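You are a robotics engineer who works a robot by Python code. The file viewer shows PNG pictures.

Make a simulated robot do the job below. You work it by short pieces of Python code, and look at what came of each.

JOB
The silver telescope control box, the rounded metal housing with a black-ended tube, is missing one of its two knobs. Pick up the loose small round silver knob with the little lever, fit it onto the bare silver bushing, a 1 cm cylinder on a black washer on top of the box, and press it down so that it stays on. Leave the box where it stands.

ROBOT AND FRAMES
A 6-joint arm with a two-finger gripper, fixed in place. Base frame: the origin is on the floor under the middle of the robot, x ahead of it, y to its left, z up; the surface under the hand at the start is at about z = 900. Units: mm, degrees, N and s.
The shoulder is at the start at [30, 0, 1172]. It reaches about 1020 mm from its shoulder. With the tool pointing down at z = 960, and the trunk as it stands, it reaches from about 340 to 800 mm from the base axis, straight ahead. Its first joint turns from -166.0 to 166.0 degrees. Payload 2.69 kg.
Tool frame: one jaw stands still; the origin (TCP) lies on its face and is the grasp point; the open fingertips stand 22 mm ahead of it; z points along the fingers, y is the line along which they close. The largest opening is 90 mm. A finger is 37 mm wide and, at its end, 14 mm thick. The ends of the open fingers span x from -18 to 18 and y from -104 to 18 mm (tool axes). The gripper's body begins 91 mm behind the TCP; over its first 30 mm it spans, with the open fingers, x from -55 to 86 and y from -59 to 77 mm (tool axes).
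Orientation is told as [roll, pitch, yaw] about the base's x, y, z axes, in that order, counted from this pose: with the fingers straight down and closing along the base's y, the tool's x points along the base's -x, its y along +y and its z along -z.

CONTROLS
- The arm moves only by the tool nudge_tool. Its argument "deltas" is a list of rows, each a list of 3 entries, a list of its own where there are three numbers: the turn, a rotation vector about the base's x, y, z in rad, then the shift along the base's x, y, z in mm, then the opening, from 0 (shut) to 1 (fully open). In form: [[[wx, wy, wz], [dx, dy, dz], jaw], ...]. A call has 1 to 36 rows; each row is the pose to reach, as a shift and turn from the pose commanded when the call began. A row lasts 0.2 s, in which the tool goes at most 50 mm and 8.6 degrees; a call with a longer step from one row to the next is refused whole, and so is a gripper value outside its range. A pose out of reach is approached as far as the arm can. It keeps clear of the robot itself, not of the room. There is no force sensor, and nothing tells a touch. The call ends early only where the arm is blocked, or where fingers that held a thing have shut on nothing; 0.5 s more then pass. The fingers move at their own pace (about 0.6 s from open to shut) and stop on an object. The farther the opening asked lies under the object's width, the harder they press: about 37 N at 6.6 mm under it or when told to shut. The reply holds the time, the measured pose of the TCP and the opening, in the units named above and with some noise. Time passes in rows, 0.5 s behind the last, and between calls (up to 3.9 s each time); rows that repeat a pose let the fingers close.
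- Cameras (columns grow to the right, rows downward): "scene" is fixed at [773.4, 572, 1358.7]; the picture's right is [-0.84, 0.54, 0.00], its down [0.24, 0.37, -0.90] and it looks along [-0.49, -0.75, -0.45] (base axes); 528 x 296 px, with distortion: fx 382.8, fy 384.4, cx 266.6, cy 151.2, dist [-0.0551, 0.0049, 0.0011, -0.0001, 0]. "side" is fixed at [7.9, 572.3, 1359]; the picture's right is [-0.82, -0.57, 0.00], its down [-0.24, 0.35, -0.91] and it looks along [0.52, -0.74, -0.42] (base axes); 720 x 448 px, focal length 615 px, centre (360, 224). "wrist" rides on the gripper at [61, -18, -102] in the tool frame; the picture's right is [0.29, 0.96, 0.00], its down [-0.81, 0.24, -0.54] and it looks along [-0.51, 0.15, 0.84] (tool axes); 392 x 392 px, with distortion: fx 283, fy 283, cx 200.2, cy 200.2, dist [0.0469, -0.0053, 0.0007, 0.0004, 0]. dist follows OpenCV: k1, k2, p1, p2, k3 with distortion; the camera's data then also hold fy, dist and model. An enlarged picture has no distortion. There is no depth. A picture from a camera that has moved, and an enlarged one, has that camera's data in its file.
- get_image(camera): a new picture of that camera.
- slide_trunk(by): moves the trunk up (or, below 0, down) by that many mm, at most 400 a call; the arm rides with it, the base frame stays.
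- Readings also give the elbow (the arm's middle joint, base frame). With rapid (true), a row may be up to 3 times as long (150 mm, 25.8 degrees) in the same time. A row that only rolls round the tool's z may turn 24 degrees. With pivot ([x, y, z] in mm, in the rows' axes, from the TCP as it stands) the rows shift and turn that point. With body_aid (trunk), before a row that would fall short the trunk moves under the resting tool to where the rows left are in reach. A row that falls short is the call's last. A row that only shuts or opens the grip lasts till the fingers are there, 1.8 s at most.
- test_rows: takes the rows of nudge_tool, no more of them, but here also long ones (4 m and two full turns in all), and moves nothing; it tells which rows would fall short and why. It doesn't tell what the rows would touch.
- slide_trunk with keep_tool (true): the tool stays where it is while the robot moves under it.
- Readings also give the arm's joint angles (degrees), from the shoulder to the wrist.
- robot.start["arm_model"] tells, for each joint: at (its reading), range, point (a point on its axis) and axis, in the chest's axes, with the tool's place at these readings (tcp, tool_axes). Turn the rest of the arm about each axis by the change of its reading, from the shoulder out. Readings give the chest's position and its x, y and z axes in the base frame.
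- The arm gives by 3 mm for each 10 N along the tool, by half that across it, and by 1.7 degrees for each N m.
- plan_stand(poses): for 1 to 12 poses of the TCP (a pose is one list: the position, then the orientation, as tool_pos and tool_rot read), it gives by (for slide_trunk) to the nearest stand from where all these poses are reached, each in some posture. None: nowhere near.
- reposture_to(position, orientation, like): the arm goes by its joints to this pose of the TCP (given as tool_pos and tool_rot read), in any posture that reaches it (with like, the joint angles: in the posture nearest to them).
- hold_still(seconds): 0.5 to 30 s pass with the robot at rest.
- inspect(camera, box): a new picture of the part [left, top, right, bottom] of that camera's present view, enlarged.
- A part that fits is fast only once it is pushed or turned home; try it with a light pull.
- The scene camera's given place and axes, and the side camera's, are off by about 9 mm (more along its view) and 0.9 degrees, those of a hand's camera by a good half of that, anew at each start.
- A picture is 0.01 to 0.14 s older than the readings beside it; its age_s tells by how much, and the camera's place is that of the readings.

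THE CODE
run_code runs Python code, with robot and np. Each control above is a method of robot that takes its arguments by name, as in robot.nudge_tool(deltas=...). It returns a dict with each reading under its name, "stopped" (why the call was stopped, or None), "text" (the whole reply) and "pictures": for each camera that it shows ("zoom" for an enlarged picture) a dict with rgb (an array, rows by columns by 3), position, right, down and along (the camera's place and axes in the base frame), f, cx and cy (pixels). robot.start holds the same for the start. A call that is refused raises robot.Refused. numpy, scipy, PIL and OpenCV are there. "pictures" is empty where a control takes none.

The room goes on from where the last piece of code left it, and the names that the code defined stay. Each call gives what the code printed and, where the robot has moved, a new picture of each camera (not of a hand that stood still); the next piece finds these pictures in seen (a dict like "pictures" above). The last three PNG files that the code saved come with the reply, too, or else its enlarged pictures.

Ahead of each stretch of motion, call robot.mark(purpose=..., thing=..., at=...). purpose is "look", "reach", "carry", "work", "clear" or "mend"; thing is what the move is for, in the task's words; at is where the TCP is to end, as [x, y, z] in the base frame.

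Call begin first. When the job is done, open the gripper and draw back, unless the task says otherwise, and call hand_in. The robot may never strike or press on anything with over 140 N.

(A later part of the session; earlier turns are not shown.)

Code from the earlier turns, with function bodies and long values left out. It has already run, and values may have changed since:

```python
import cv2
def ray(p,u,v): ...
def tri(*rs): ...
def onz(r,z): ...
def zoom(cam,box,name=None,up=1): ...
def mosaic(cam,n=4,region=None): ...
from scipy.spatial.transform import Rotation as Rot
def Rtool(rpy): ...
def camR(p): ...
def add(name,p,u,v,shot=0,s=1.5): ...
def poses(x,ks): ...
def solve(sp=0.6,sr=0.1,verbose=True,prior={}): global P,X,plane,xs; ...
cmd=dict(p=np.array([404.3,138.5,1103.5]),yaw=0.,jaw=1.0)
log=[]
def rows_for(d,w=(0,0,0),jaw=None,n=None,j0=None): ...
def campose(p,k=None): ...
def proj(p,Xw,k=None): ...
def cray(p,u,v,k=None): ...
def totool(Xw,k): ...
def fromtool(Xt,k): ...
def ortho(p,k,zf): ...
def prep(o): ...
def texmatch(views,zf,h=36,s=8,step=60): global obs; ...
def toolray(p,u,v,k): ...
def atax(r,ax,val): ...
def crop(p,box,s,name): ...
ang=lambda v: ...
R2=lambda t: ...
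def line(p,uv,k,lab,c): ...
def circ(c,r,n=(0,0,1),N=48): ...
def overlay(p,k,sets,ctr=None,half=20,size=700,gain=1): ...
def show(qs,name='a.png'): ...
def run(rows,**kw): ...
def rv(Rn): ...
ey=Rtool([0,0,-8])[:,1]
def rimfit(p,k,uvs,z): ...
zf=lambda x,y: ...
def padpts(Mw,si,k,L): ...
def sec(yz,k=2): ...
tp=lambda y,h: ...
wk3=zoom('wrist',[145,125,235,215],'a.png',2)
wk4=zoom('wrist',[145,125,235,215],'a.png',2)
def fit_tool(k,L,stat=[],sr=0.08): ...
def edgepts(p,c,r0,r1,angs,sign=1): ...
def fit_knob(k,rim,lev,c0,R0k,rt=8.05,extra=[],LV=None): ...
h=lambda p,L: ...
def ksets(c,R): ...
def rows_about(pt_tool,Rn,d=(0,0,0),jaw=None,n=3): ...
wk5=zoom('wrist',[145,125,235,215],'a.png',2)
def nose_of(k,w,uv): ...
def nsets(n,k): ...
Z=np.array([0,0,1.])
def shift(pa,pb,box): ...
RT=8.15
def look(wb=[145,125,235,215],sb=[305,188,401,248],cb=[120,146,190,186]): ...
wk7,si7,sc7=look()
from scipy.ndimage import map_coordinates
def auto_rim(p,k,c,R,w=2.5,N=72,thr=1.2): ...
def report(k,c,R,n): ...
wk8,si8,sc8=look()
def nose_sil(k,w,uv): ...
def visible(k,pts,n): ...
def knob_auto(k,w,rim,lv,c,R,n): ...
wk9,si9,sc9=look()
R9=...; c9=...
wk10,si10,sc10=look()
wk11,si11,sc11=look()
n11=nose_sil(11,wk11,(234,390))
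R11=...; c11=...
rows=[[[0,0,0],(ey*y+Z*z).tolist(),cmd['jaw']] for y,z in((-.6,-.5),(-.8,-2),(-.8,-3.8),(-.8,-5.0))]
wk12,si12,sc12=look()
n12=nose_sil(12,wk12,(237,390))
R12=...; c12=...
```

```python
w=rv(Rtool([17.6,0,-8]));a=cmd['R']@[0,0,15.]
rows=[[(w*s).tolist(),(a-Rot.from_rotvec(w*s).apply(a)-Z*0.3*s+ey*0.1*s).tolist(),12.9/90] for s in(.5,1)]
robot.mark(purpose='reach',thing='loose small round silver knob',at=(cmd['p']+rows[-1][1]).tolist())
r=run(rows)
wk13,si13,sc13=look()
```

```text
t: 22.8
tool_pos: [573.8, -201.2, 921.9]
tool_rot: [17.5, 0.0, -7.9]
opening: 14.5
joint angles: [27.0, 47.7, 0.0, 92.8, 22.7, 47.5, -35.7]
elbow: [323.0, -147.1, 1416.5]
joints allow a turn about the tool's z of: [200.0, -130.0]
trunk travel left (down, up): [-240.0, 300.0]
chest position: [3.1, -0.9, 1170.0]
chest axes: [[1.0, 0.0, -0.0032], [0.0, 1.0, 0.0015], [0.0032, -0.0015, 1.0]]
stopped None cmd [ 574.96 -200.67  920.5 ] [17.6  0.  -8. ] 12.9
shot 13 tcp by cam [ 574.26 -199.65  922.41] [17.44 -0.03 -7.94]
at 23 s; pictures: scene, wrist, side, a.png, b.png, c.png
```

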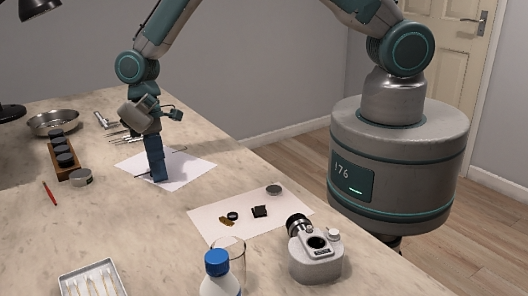

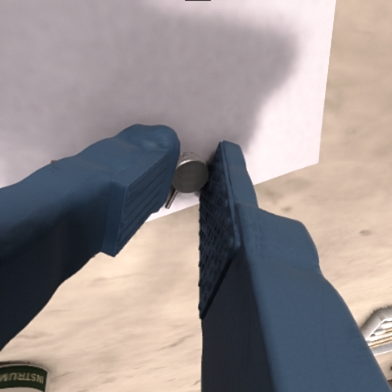

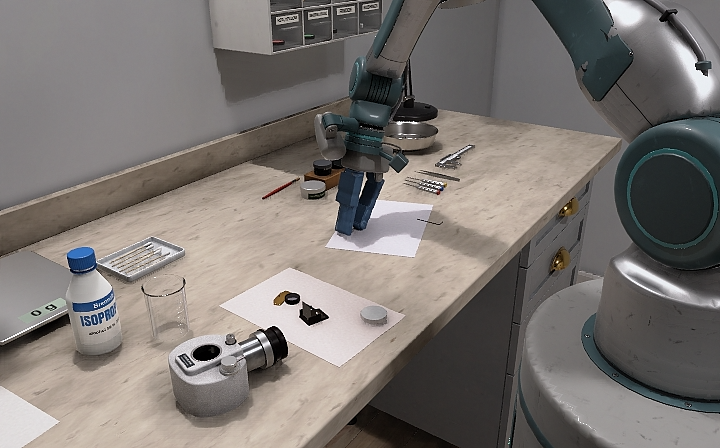

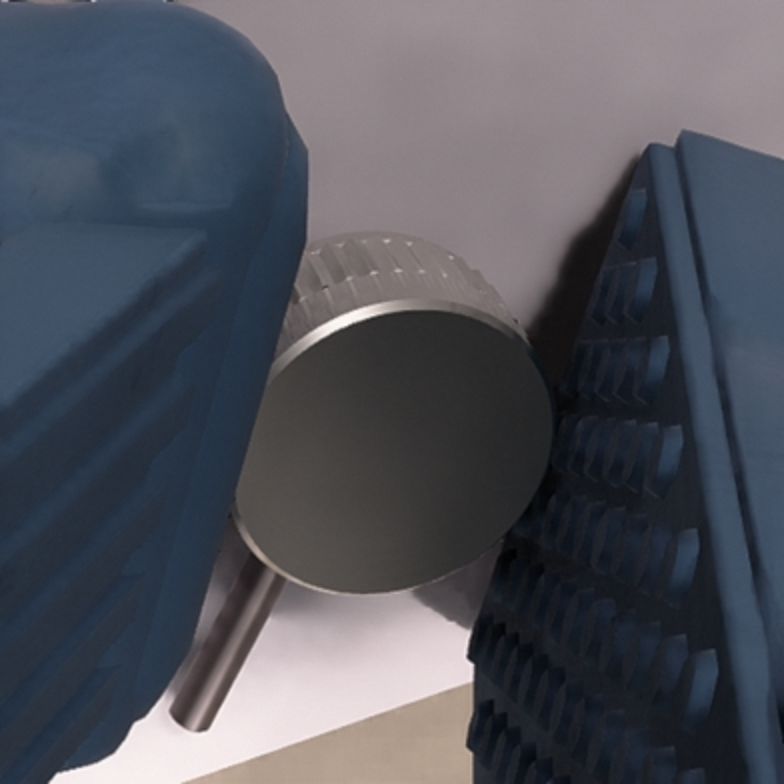

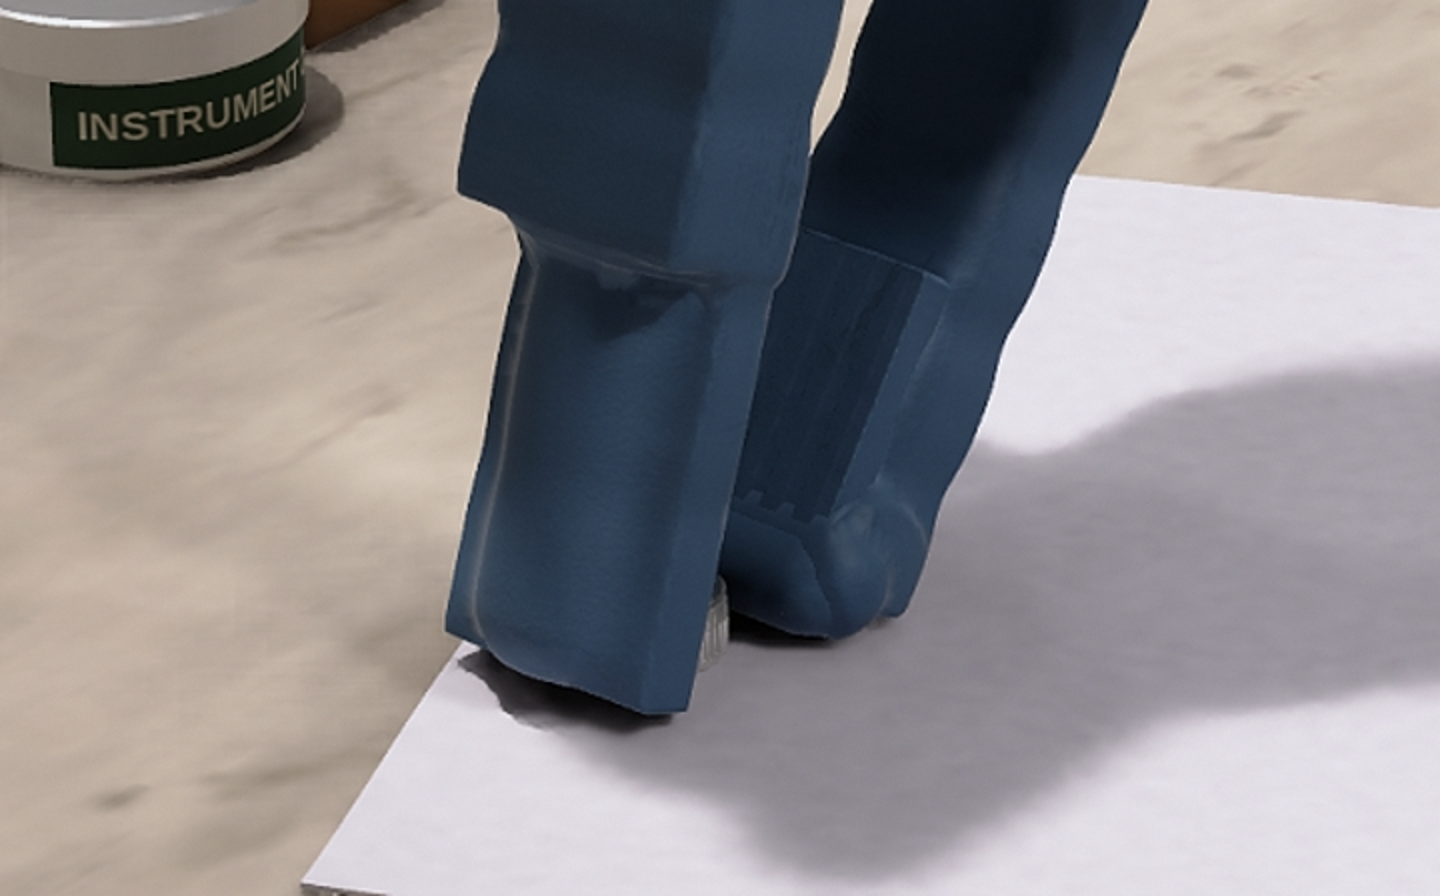

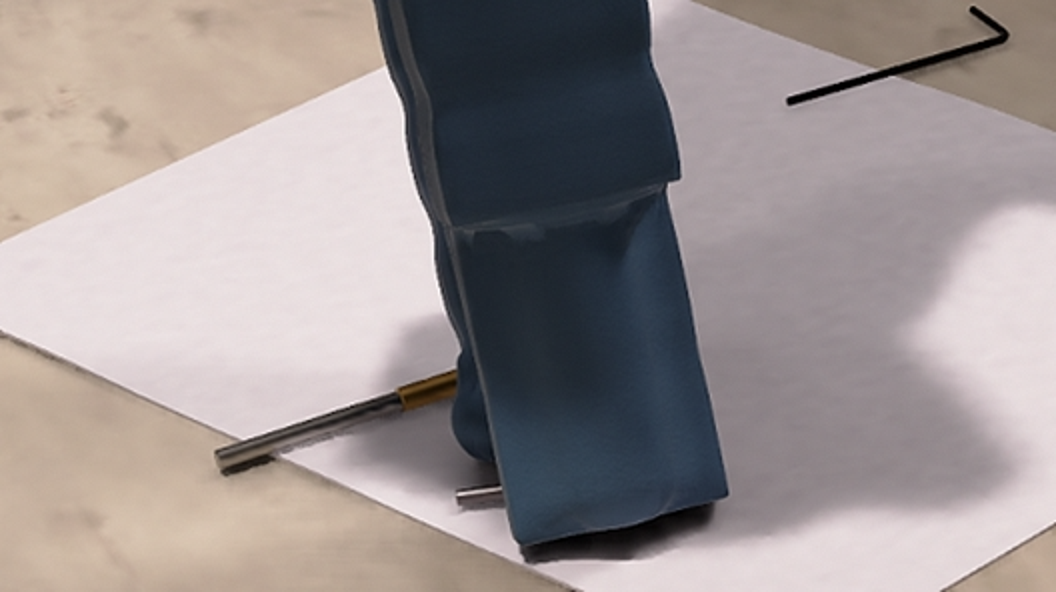

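```python
fit_tool(13,[('F1',si13,686/2,711/2),('F2',si13,641/2,715/2),('F3',si13,444/2,631/2),('F2',sc13,729/2,496/2),('F3',sc13,518/2,544/2)])
n13=nose_sil(13,wk13,(264,390));print(n13)
c13,R13=knob_auto(13,wk13,h(wk13,[(412,310),(347,320),(282,365),(237,490),(260,545),(312,584),(372,593),(450,572),(517,515),(550,430),(530,362),(478,322)]),h(wk13,[(189,722)])+h(sc13,[(457,496)]),c12,R12,n13)
d=Z*9
robot.mark(purpose='carry',thing='loose small round silver knob',at=(cmd['p']+d).tolist())
r=run(rows_for(d,n=3))
wk14,si14,sc14=look()
```

```text
tool 13 [ 573.85 -201.11  923.06] [-0.41 -1.46  0.64 -0.   -0.   -0.01] rms 0.8241335525682848
[-22.01   8.12]
knob [ 574.21 -204.48  907.91] rpy [ -0.82  -1.2  -19.18] sd [0.13 0.08 0.22 0.36 0.31 0.37] rms 1.3502676593258922 in tool [-0.81 -7.67 13.47]
knob [ 573.65 -204.78  908.99] rpy [ -1.72  -0.15 -18.54] sd [0.08 0.05 0.14 0.19 0.17 0.33] rms 0.4567750838091779 in tool [-0.29 -7.7  12.33]
nose in knob [  2.45 -14.7   -0.72] axis in tool [-0.    0.33 -0.94]
A [-0.28  0.33 15.12] B [ -0.3  -15.73   9.54] tilt in tool [-0.2  19.15]
t: 23.8
tool_pos: [574.3, -202.1, 929.7]
tool_rot: [17.5, 0.0, -7.9]
opening: 12.0
joint angles: [27.1, 46.9, 0.0, 92.7, 22.3, 48.4, -35.3]
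elbow: [316.8, -145.7, 1420.1]
joints allow a turn about the tool's z of: [200.0, -130.0]
trunk travel left (down, up): [-240.0, 300.0]
chest position: [3.2, -0.9, 1170.0]
chest axes: [[1.0, 0.0, -0.0034], [0.0, 1.0, 0.0015], [0.0034, -0.0015, 1.0]]
stopped in row 3: the held thing left the tool; the commanded pose is now the measured one
stopped stopped in row 3: the held thing left the tool; the commanded pose is now the measured one cmd [ 574.96 -200.67  929.5 ] [17.6  0.  -8. ] 12.9
shot 14 tcp by cam [ 573.44 -201.29  930.97] [17.56  0.11 -7.91]
at 24 s; pictures: scene, wrist, side, a.png, b.png, c.png
```

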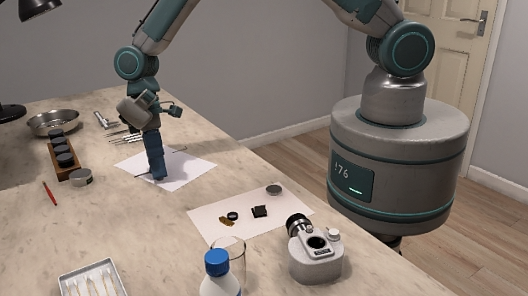

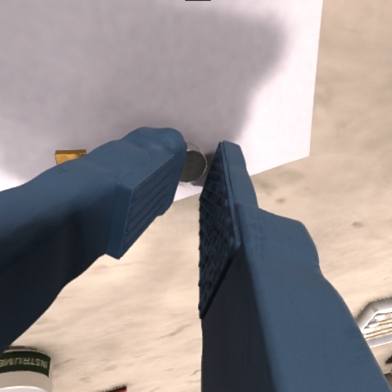

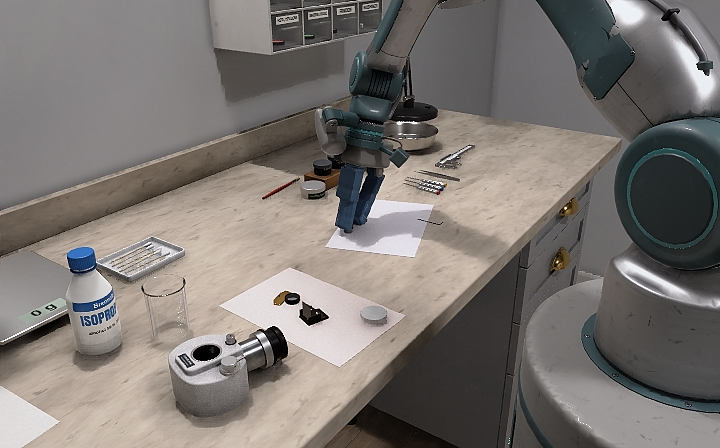

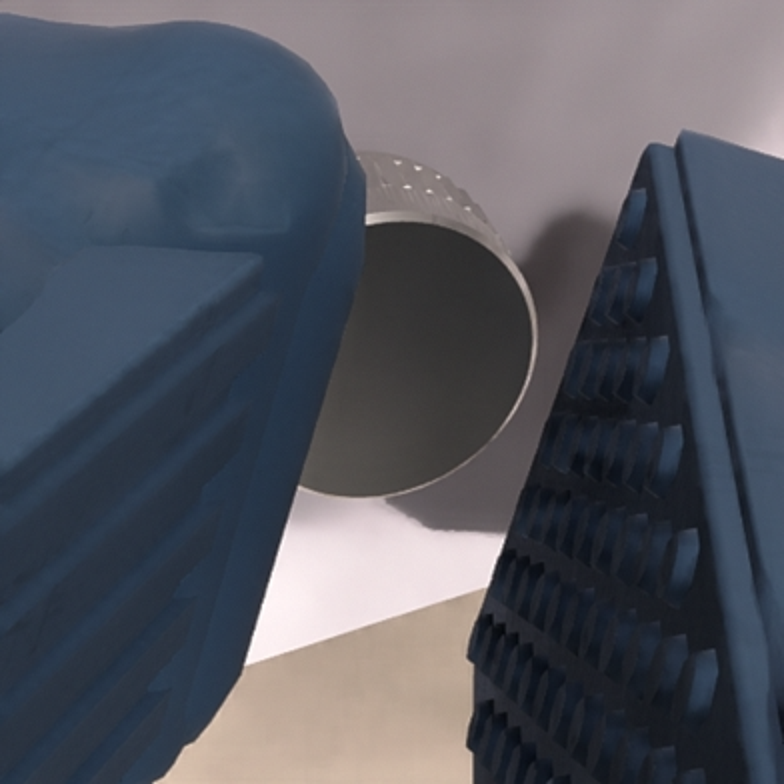

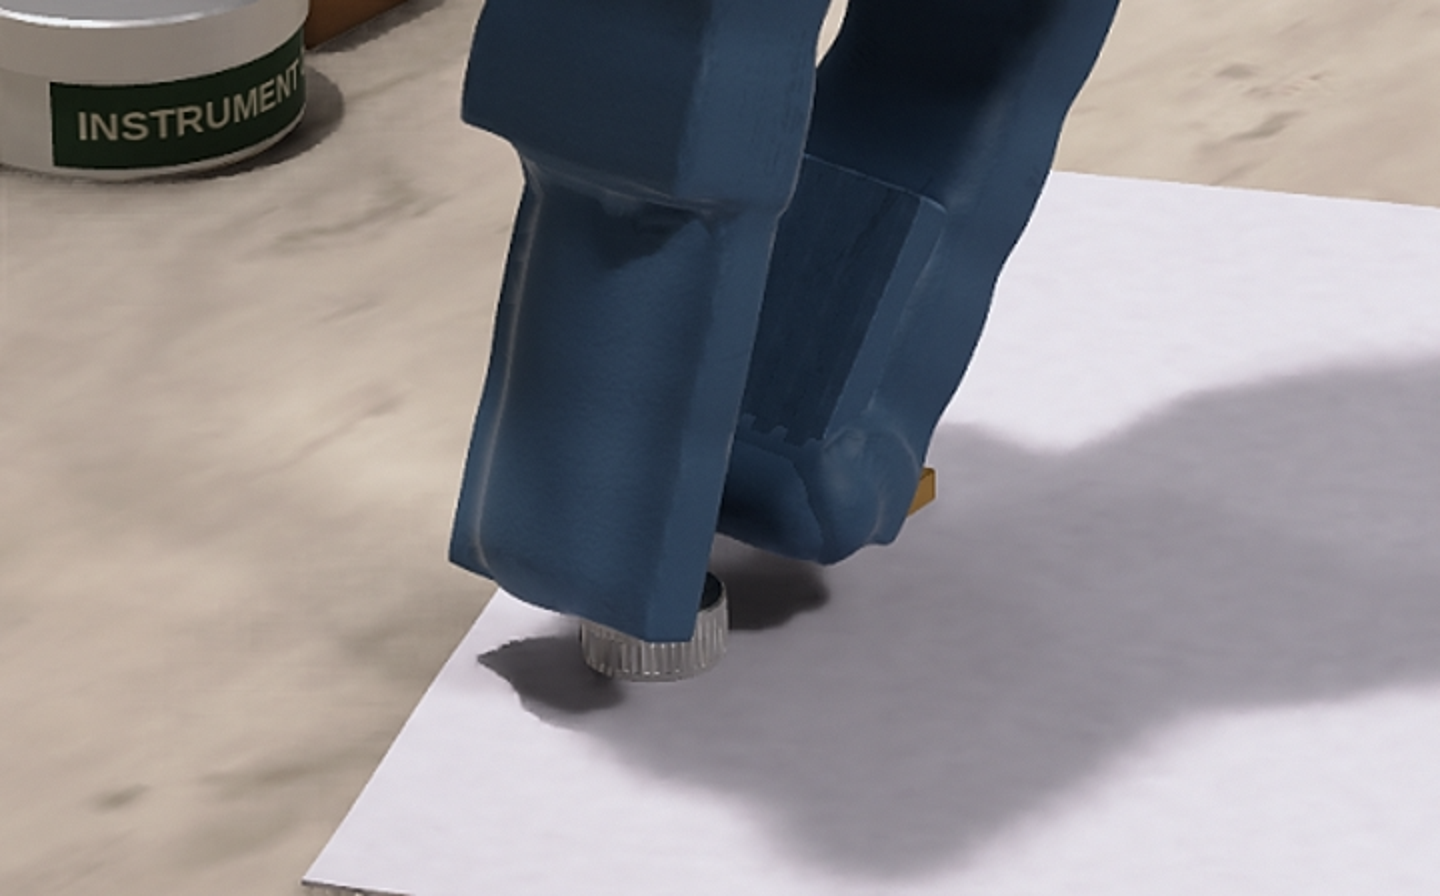

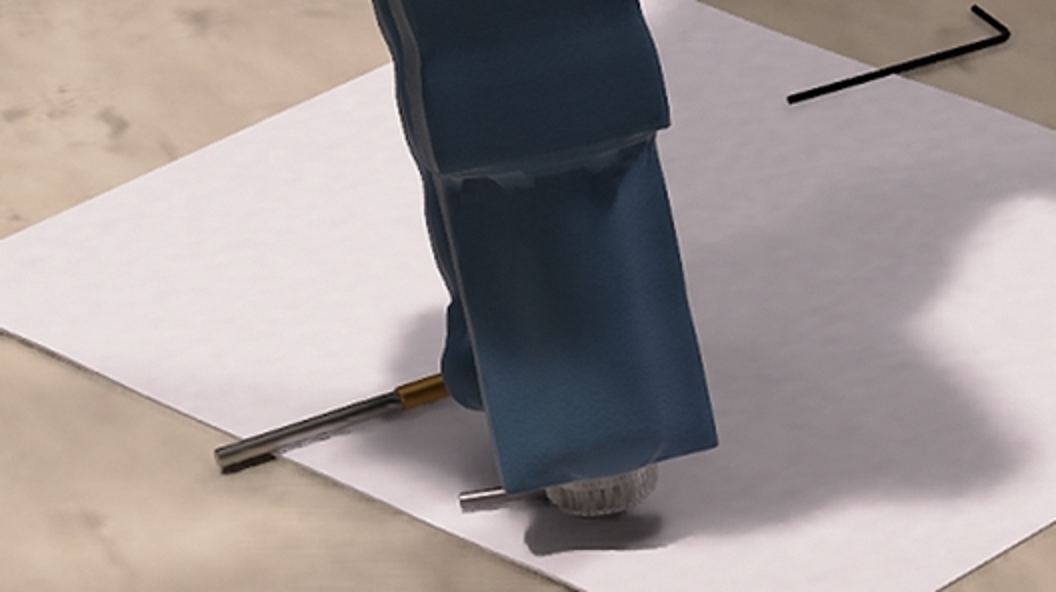

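```python
fit_tool(14,[('F1',si14,692/2,640/2),('F2',si14,646/2,641/2),('F3',si14,448/2,561/2),('F2',sc14,719/2,446/2),('F3',sc14,507/2,495/2)])
def nose_auto(k,w,v=400):
    out=[]
    for vv in range(v-60,v+61,10):
        g=w['rgb'][vv//2].astype(float);b=g[:,2]-g[:,0];i=np.where(b[60:220]<b[60:80].mean()*.35)[0][0]+60
        th=(b[i-4]+b[i+3])/2;j=np.where(b[i-4:i+4]<th)[0][0]+i-4;u=j-1+(b[j-1]-th)/(b[j-1]-b[j])+.5
        out.append(nose_sil(k,w,(2*u,vv+1)))
    return np.median(out,0)
for k,w,c in((3,wk3,19),(4,wk4,12.1),(5,wk5,16),(7,wk7,17.95),(8,wk8,14.9),(9,wk9,14.9),(10,wk10,14.9),(11,wk11,15.95),(12,wk12,15.95),(13,wk13,12.9),(14,wk14,12.9)):
    print(k,c,nose_auto(k,w),log[k-1]['opening'],log[k-1]['t'])
n14=nose_auto(14,wk14)
c14,R14=knob_auto(14,wk14,h(wk14,[(410,221),(368,225),(300,486),(365,496),(440,474),(505,415),(532,335),(513,270),(468,232)]),h(sc14,[(461,502)]),c12,R12,n14)
print(sec(totool(c14,14)[1:],14))
a=zoom('side',[300,185,460,285],'a.png',2)
b=zoom('scene',[100,60,220,195],'b.png',2)
c=zoom('side',[290,70,450,245],'c.png',2)
```

```text
tool 14 [ 573.88 -202.29  931.61] [ 0.44 -1.    0.65 -0.    0.   -0.  ] rms 0.6229267521338966
3 19 [-25.13   8.99] 17.5 6.8
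4 12.1 [-19.39   7.29] 11.9 12.4
5 16 [-23.11   8.44] 15.7 13.2
7 17.95 [-25.38   9.05] 18.1 16.2
8 14.9 [-22.07   8.14] 14.6 17.6
9 14.9 [-22.38   8.23] 15.1 18.4
10 14.9 [-22.27   8.2 ] 14.6 19.5
11 15.95 [-23.32   8.5 ] 15.8 20.9
12 15.95 [-23.15   8.45] 15.8 22.2
13 12.9 [-22.04   8.13] 14.5 22.8
14 12.9 [-19.35   7.28] 12.0 23.8
knob [ 573.12 -204.31  909.14] rpy [ -3.58  -0.42 -12.22] sd [0.23 0.18 0.41 0.71 0.5  2.28] rms 0.31375658369603954 in tool [ 0.43 -8.78 20.8 ]
knob [ 573.19 -204.44  909.15] rpy [ -0.21   0.42 -14.35] sd [0.24 0.19 0.42 0.46 0.43 2.57] rms 0.23551378359439568 in tool [ 0.35 -8.9  20.75]
nose in knob [  1.87 -13.94   9.65] axis in tool [-0.01  0.3  -0.95]
A [ 0.37 -0.8  23.34] B [  0.34 -16.99  18.16] tilt in tool [-0.33 17.72]
[1.31 8.19]
at 24 s; pictures: a.png, b.png, c.png
```

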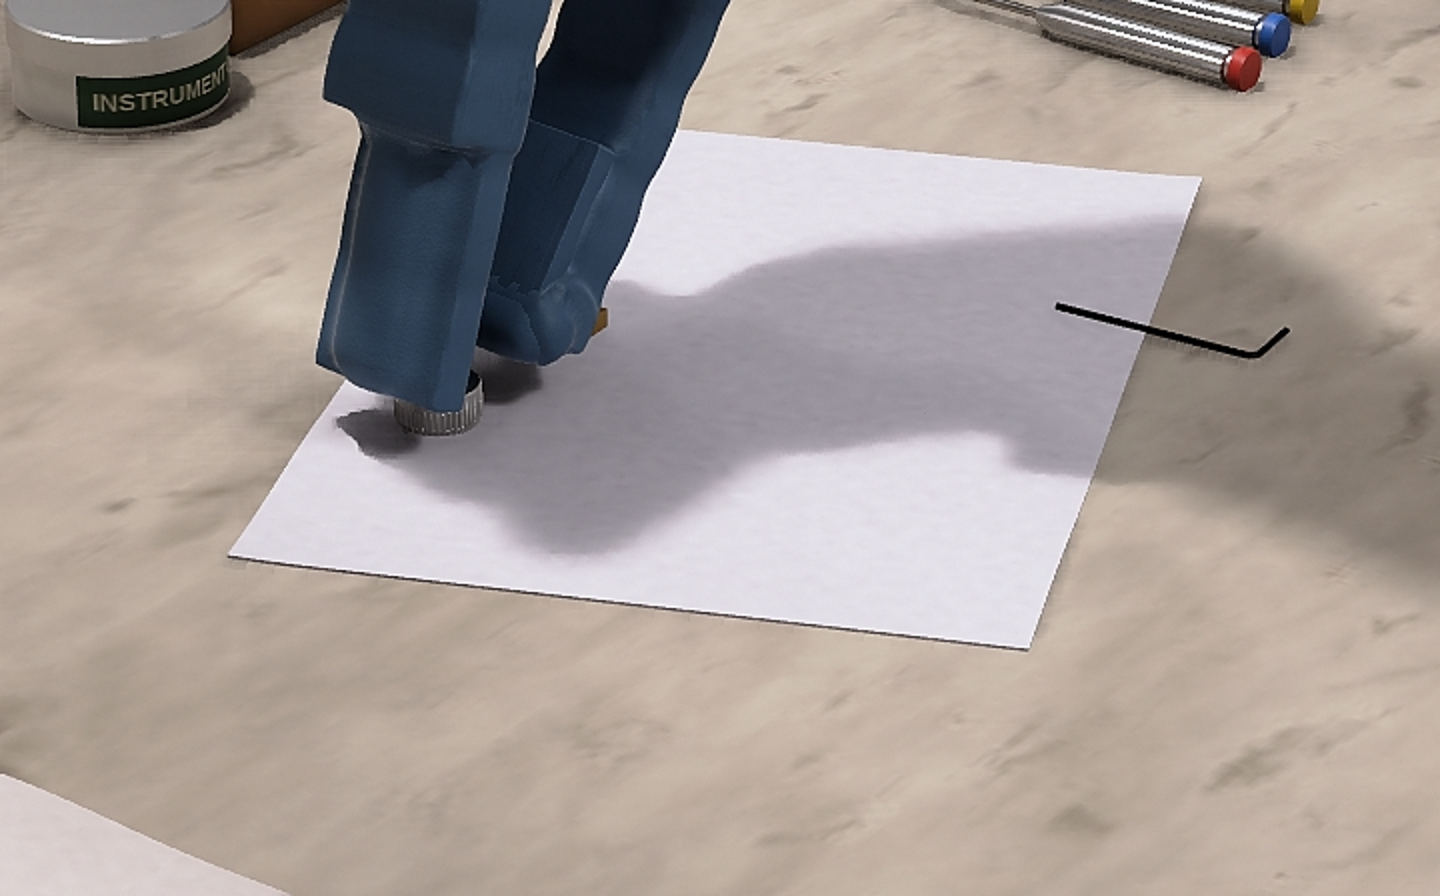

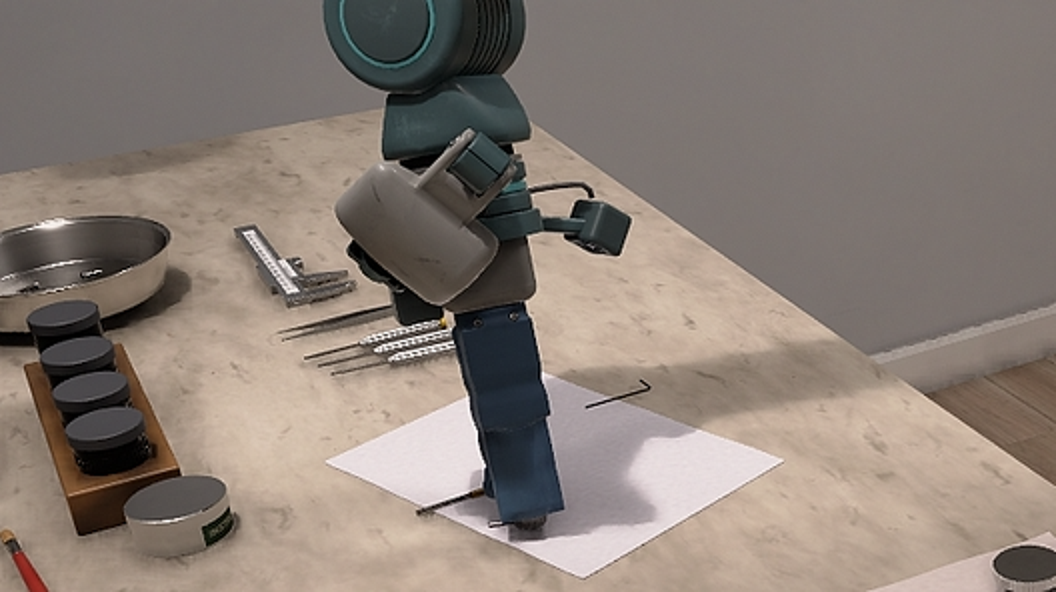

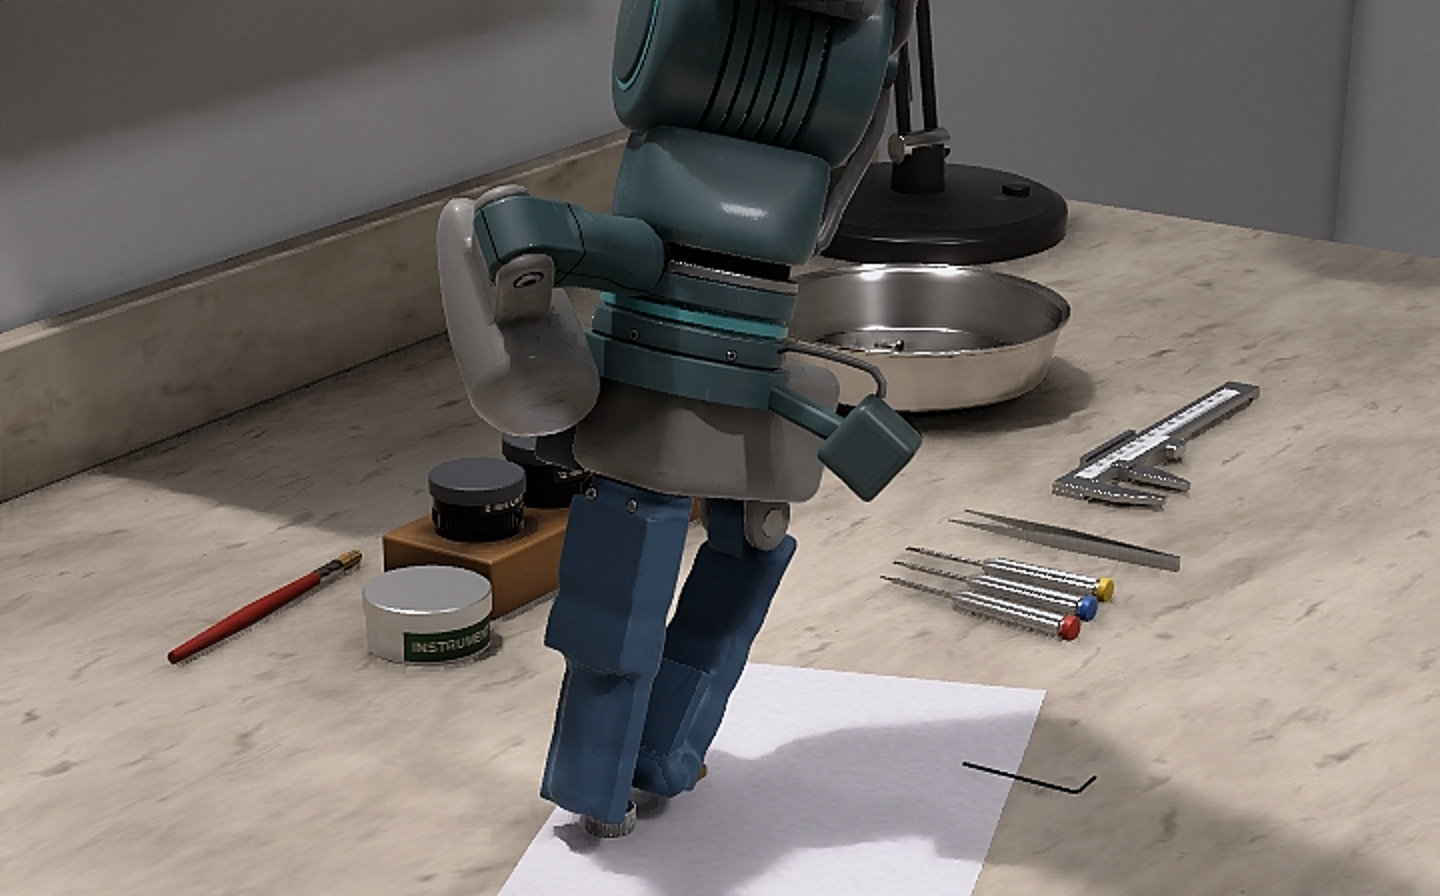

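```python
K=np.r_[c14[:2],908.85]
Rg=Rtool([16,0,-8])
G=K+ey*(-16.6)+Z*(-0.3)-Rg@[0,-24.83,8.9]
d=G-(P['tool',14][0]-Z*(c14[2]-908.85)*0.5);w=rv(Rg);print(G,d)
rows=[[(w*a).tolist(),np.r_[d[:2]*a,d[2]*b].tolist(),17.4/90] for a,b in((.5,.03),(.9,.2),(1,.55),(1,.87),(1,1))]
robot.mark(purpose='mend',thing='loose small round silver knob',at=G.tolist())
r=run(rows)
wk15,si15,sc15=look()
```

```text
[ 573.86 -199.67  923.95] [-0.03  2.62 -7.52]
t: 25.2
tool_pos: [574.3, -199.9, 921.9]
tool_rot: [15.8, -0.2, -7.8]
opening: 17.2
joint angles: [26.3, 47.2, 0.0, 93.3, 21.0, 46.3, -34.0]
elbow: [323.9, -141.1, 1418.3]
joints allow a turn about the tool's z of: [200.0, -140.0]
trunk travel left (down, up): [-240.0, 300.0]
chest position: [3.2, -0.9, 1170.0]
chest axes: [[1.0, 0.0, -0.0033], [0.0, 1.0, 0.0014], [0.0033, -0.0014, 1.0]]
stopped None cmd [ 574.93 -198.04  921.98] [16.  0. -8.] 17.4
shot 15 tcp by cam [ 573.73 -201.08  923.25] [15.82 -0.07 -7.88]
at 25 s; pictures: scene, wrist, side, a.png, b.png, c.png
```

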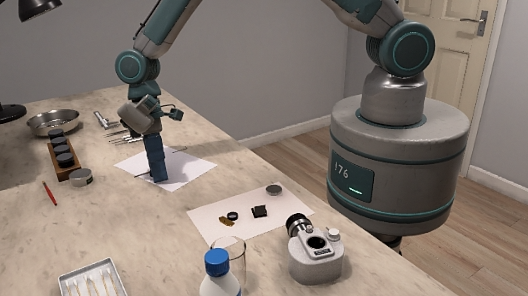

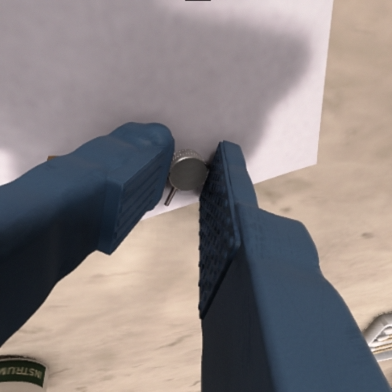

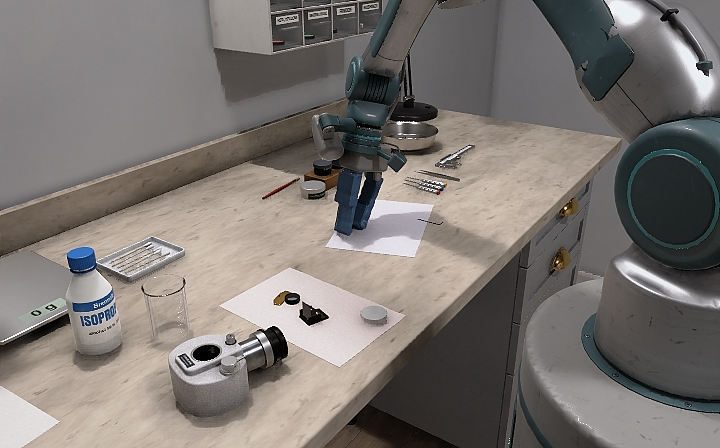

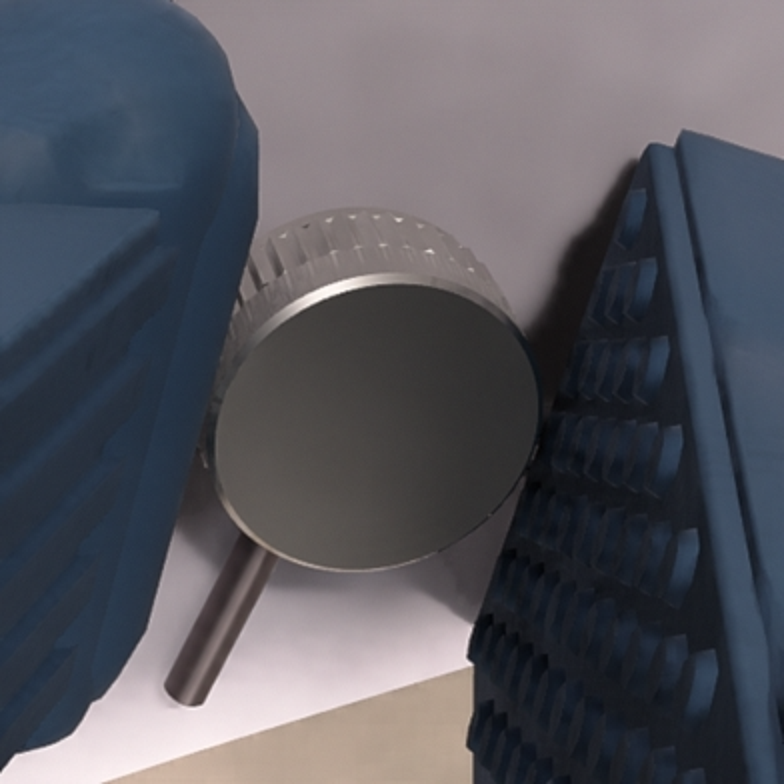

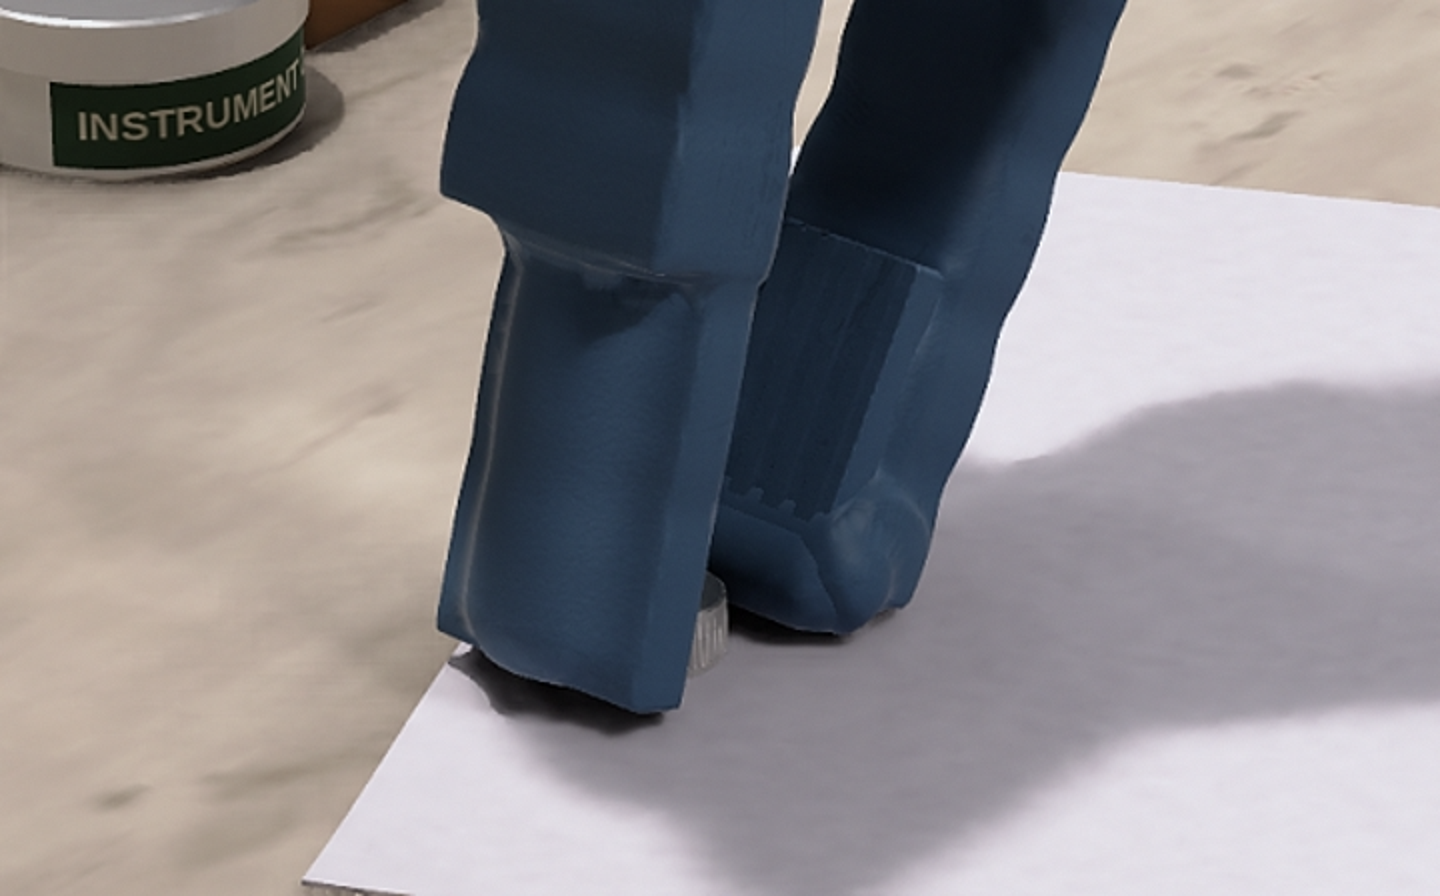

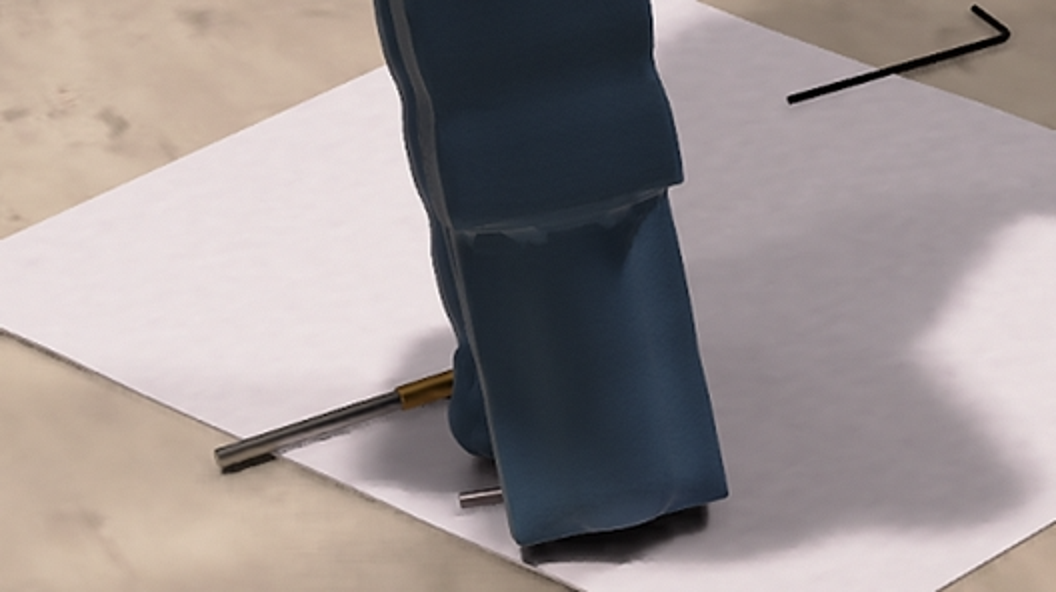

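```python
def knob_track(k,w,kprev,c,R,lv):
    # start from the same place in the tool frame, search coarse offsets on the rim's edge strength
    t0,Q0=P['tool',kprev];t,Q=P['tool',k];c=fromtool(totool(c,kprev),k);R=Q@Q0.T@R;n=nose_auto(k,w)
    g=cv2.GaussianBlur(w['rgb'][...,0].astype(np.float32),(0,0),.8);C=proj(w,c,k);U=proj(w,circ(c,RT,R[:,2],72),k);N=(U-C)/np.linalg.norm(U-C,axis=1)[:,None]
    best=None
    for s in(.94,.97,1,1.03):
        for du in range(-24,25):
            for dv in range(-30,31):
                V=C+(U-C)*s+[du,dv]-.5;a=V+N*1.5;b=V-N*1.5
                sc=np.clip(map_coordinates(g,a.T[::-1],order=1)-map_coordinates(g,b.T[::-1],order=1),-10,40).sum()
                if best is None or sc>best[0]:best=(sc,s,du,dv)
    o,d=cray(w,*(C+best[2:]),k);c=o+d*np.linalg.norm(c-o)/best[1]
    import io,contextlib
    with contextlib.redirect_stdout(io.StringIO()):
        for ww in(5,3): c,R=fit_knob(k,visible(k,auto_rim(w,k,c,R,w=ww),n),lv,c,R,rt=RT)
    print('nose',n);return knob_auto(k,w,None,lv,c,R,n)
fit_tool(15,[('F1',si15,680/2,709/2),('F2',si15,635/2,714/2),('F3',si15,436/2,629/2),('F2',sc15,728/2,496/2),('F3',sc15,518/2,545/2)])
c15,R15=knob_track(15,wk15,12,c12,R12,h(wk15,[(183,698)])+h(sc15,[(460,499)]))
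rows=[[[0,0,0],(Z*z).tolist(),j/90] for z,j in((-1.0,17.4),(-2.1,14.33))]
robot.mark(purpose='reach',thing='loose small round silver knob',at=(P['tool',15][0]-Z).tolist())
r=run(rows)
wk16,si16,sc16=look()
```

```text
tool 15 [ 574.28 -199.89  923.84] [ 0.55  1.19  0.6   0.   -0.01 -0.  ] rms 0.7339882452973516
nose [-24.35   8.78]
knob [ 573.3  -204.64  908.72] rpy [ -0.22   0.24 -17.85] sd [0.07 0.04 0.12 0.17 0.16 0.32] rms 0.418683422890163 in tool [ 0.34 -8.78 13.23]
nose in knob [  3.13 -15.89  -0.02] axis in tool [-0.01  0.28 -0.96]
A [ 0.35 -0.61 15.57] B [  0.32 -16.95  10.89] tilt in tool [-0.35 16.  ]
t: 25.9
tool_pos: [575.3, -200.2, 922.0]
tool_rot: [15.9, -0.2, -7.8]
opening: 15.1
joint angles: [26.3, 47.2, 0.0, 93.4, 21.1, 46.3, -34.1]
elbow: [322.4, -141.7, 1417.9]
joints allow a turn about the tool's z of: [200.0, -130.0]
trunk travel left (down, up): [-240.0, 300.0]
chest position: [3.1, -0.8, 1170.0]
chest axes: [[1.0, 0.0, -0.0032], [0.0, 1.0, 0.0013], [0.0032, -0.0013, 1.0]]
stopped None cmd [ 574.93 -198.04  919.88] [16.  0. -8.] 14.329999999999998
shot 16 tcp by cam [ 573.6  -200.05  922.05] [15.89 -0.02 -7.78]
at 26 s; pictures: scene, wrist, side, a.png, b.png, c.png
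```

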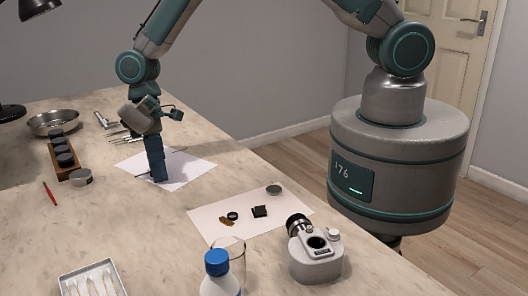

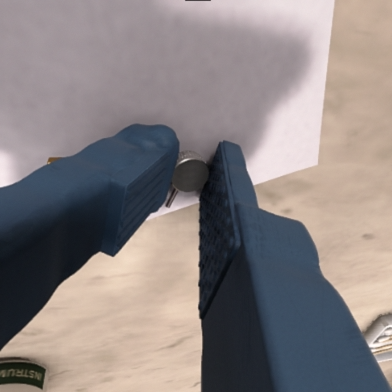

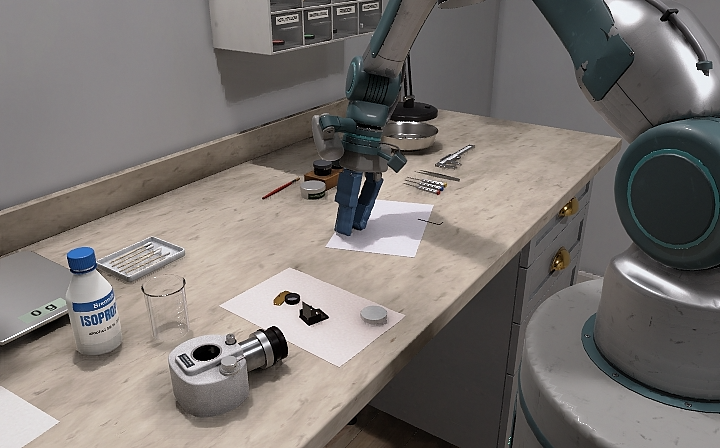

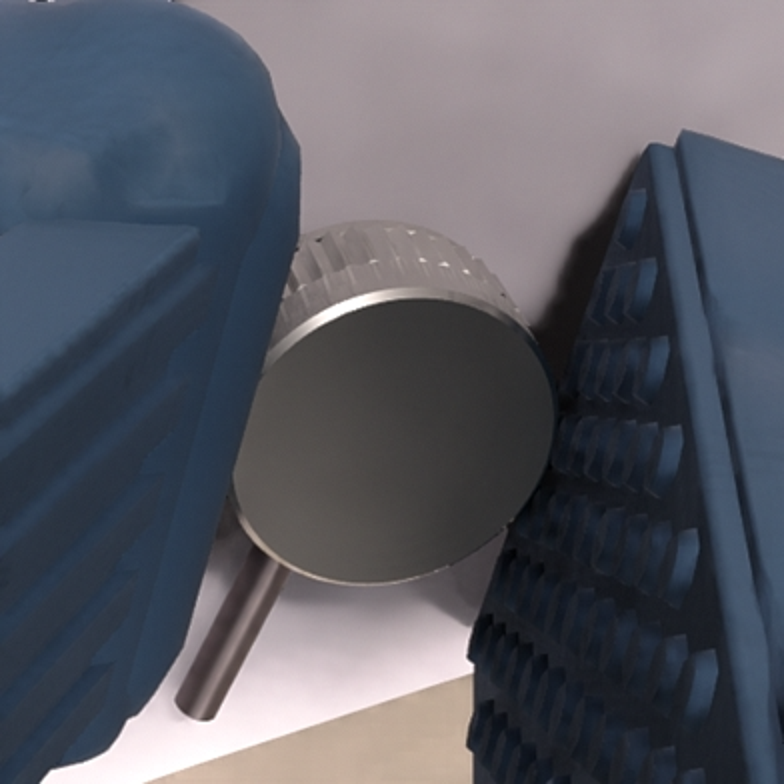

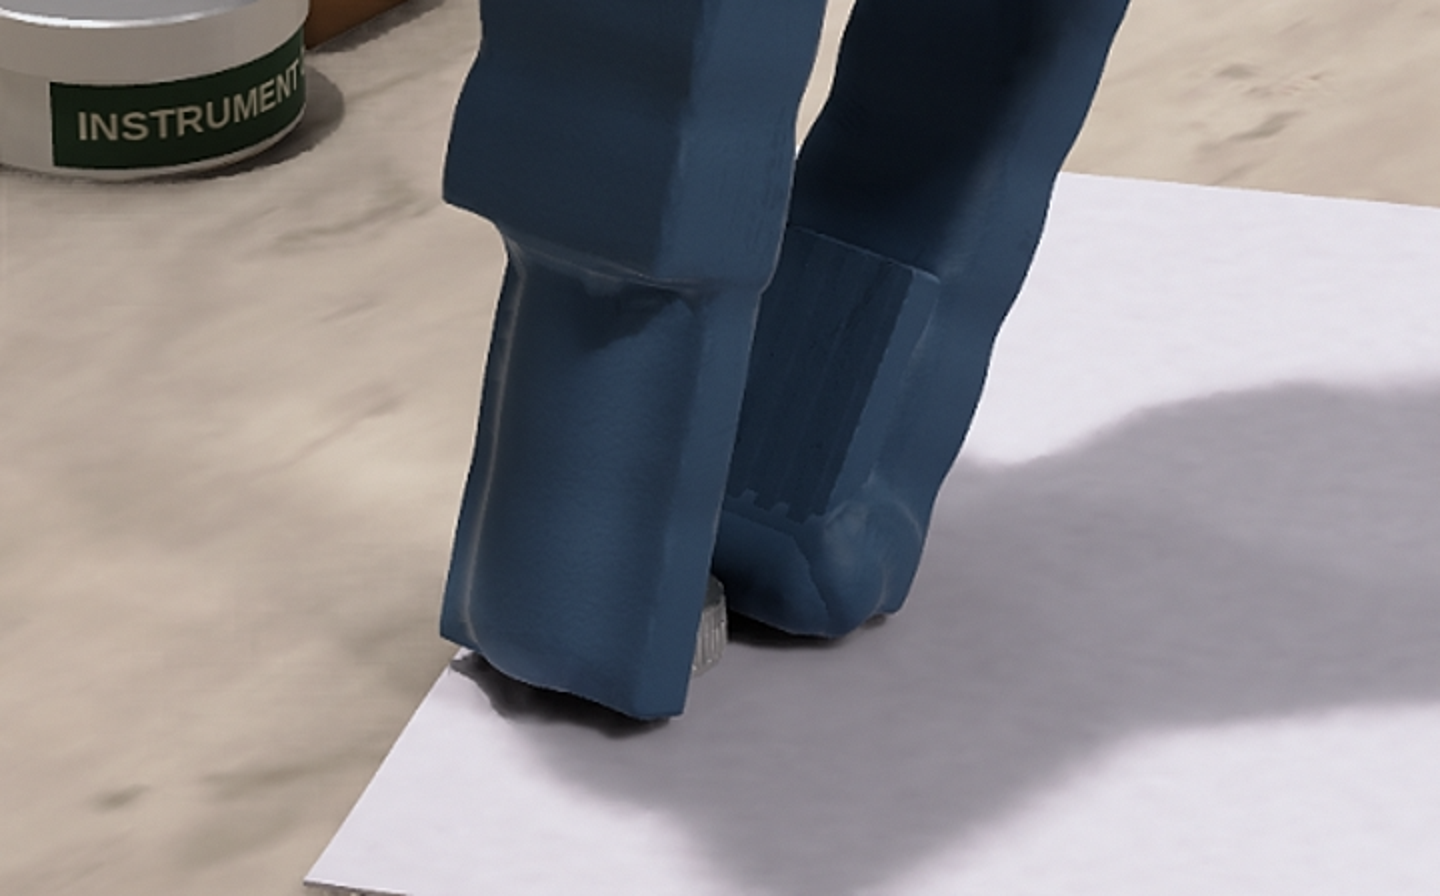

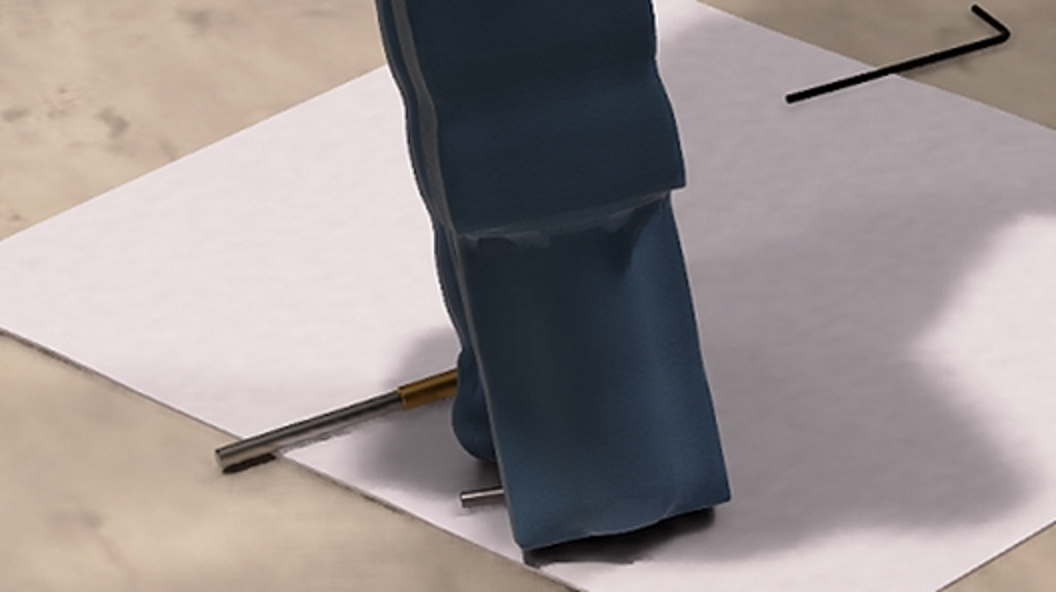

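```python
fit_tool(16,[('F1',si16,682/2,714/2),('F2',si16,637/2,720/2),('F3',si16,439/2,636/2),('F2',sc16,731/2,501/2),('F3',sc16,521/2,549/2)])
c16,R16=knob_track(16,wk16,15,c15,R15,h(wk16,[(195,712)])+h(sc16,[(461,499)]))
d=Z*5
robot.mark(purpose='carry',thing='loose small round silver knob',at=(P['tool',16][0]+d).tolist())
r=run(rows_for(d,n=2))
wk17,si17,sc17=look()
```

```text
tool 16 [ 573.98 -199.85  923.07] [ 0.38  0.2   1.02 -0.   -0.01 -0.01] rms 0.6501421357435812
nose [-22.39   8.23]
knob [ 573.25 -203.92  908.88] rpy [ -1.65  -0.06 -17.78] sd [0.08 0.05 0.13 0.18 0.17 0.32] rms 0.6673530600575569 in tool [ 0.19 -7.86 12.52]
nose in knob [  2.81 -14.89  -0.29] axis in tool [-0.    0.3  -0.95]
A [ 0.2   0.25 15.08] B [  0.17 -15.96   9.96] tilt in tool [-0.26 17.53]
t: 26.7
tool_pos: [574.2, -199.6, 925.4]
tool_rot: [15.9, -0.1, -7.8]
opening: 15.1
joint angles: [26.3, 46.9, 0.0, 93.5, 21.0, 46.6, -33.9]
elbow: [320.3, -143.0, 1419.2]
joints allow a turn about the tool's z of: [200.0, -140.0]
trunk travel left (down, up): [-240.0, 300.0]
chest position: [3.1, -0.8, 1170.0]
chest axes: [[1.0, 0.0, -0.0033], [0.0, 1.0, 0.0014], [0.0033, -0.0014, 1.0]]
stopped None cmd [ 574.93 -198.04  924.88] [16.  0. -8.] 14.329999999999998
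shot 17 tcp by cam [ 573.92 -199.28  925.44] [15.83  0.04 -7.83]
at 27 s; pictures: scene, wrist, side, a.png, b.png, c.png
```

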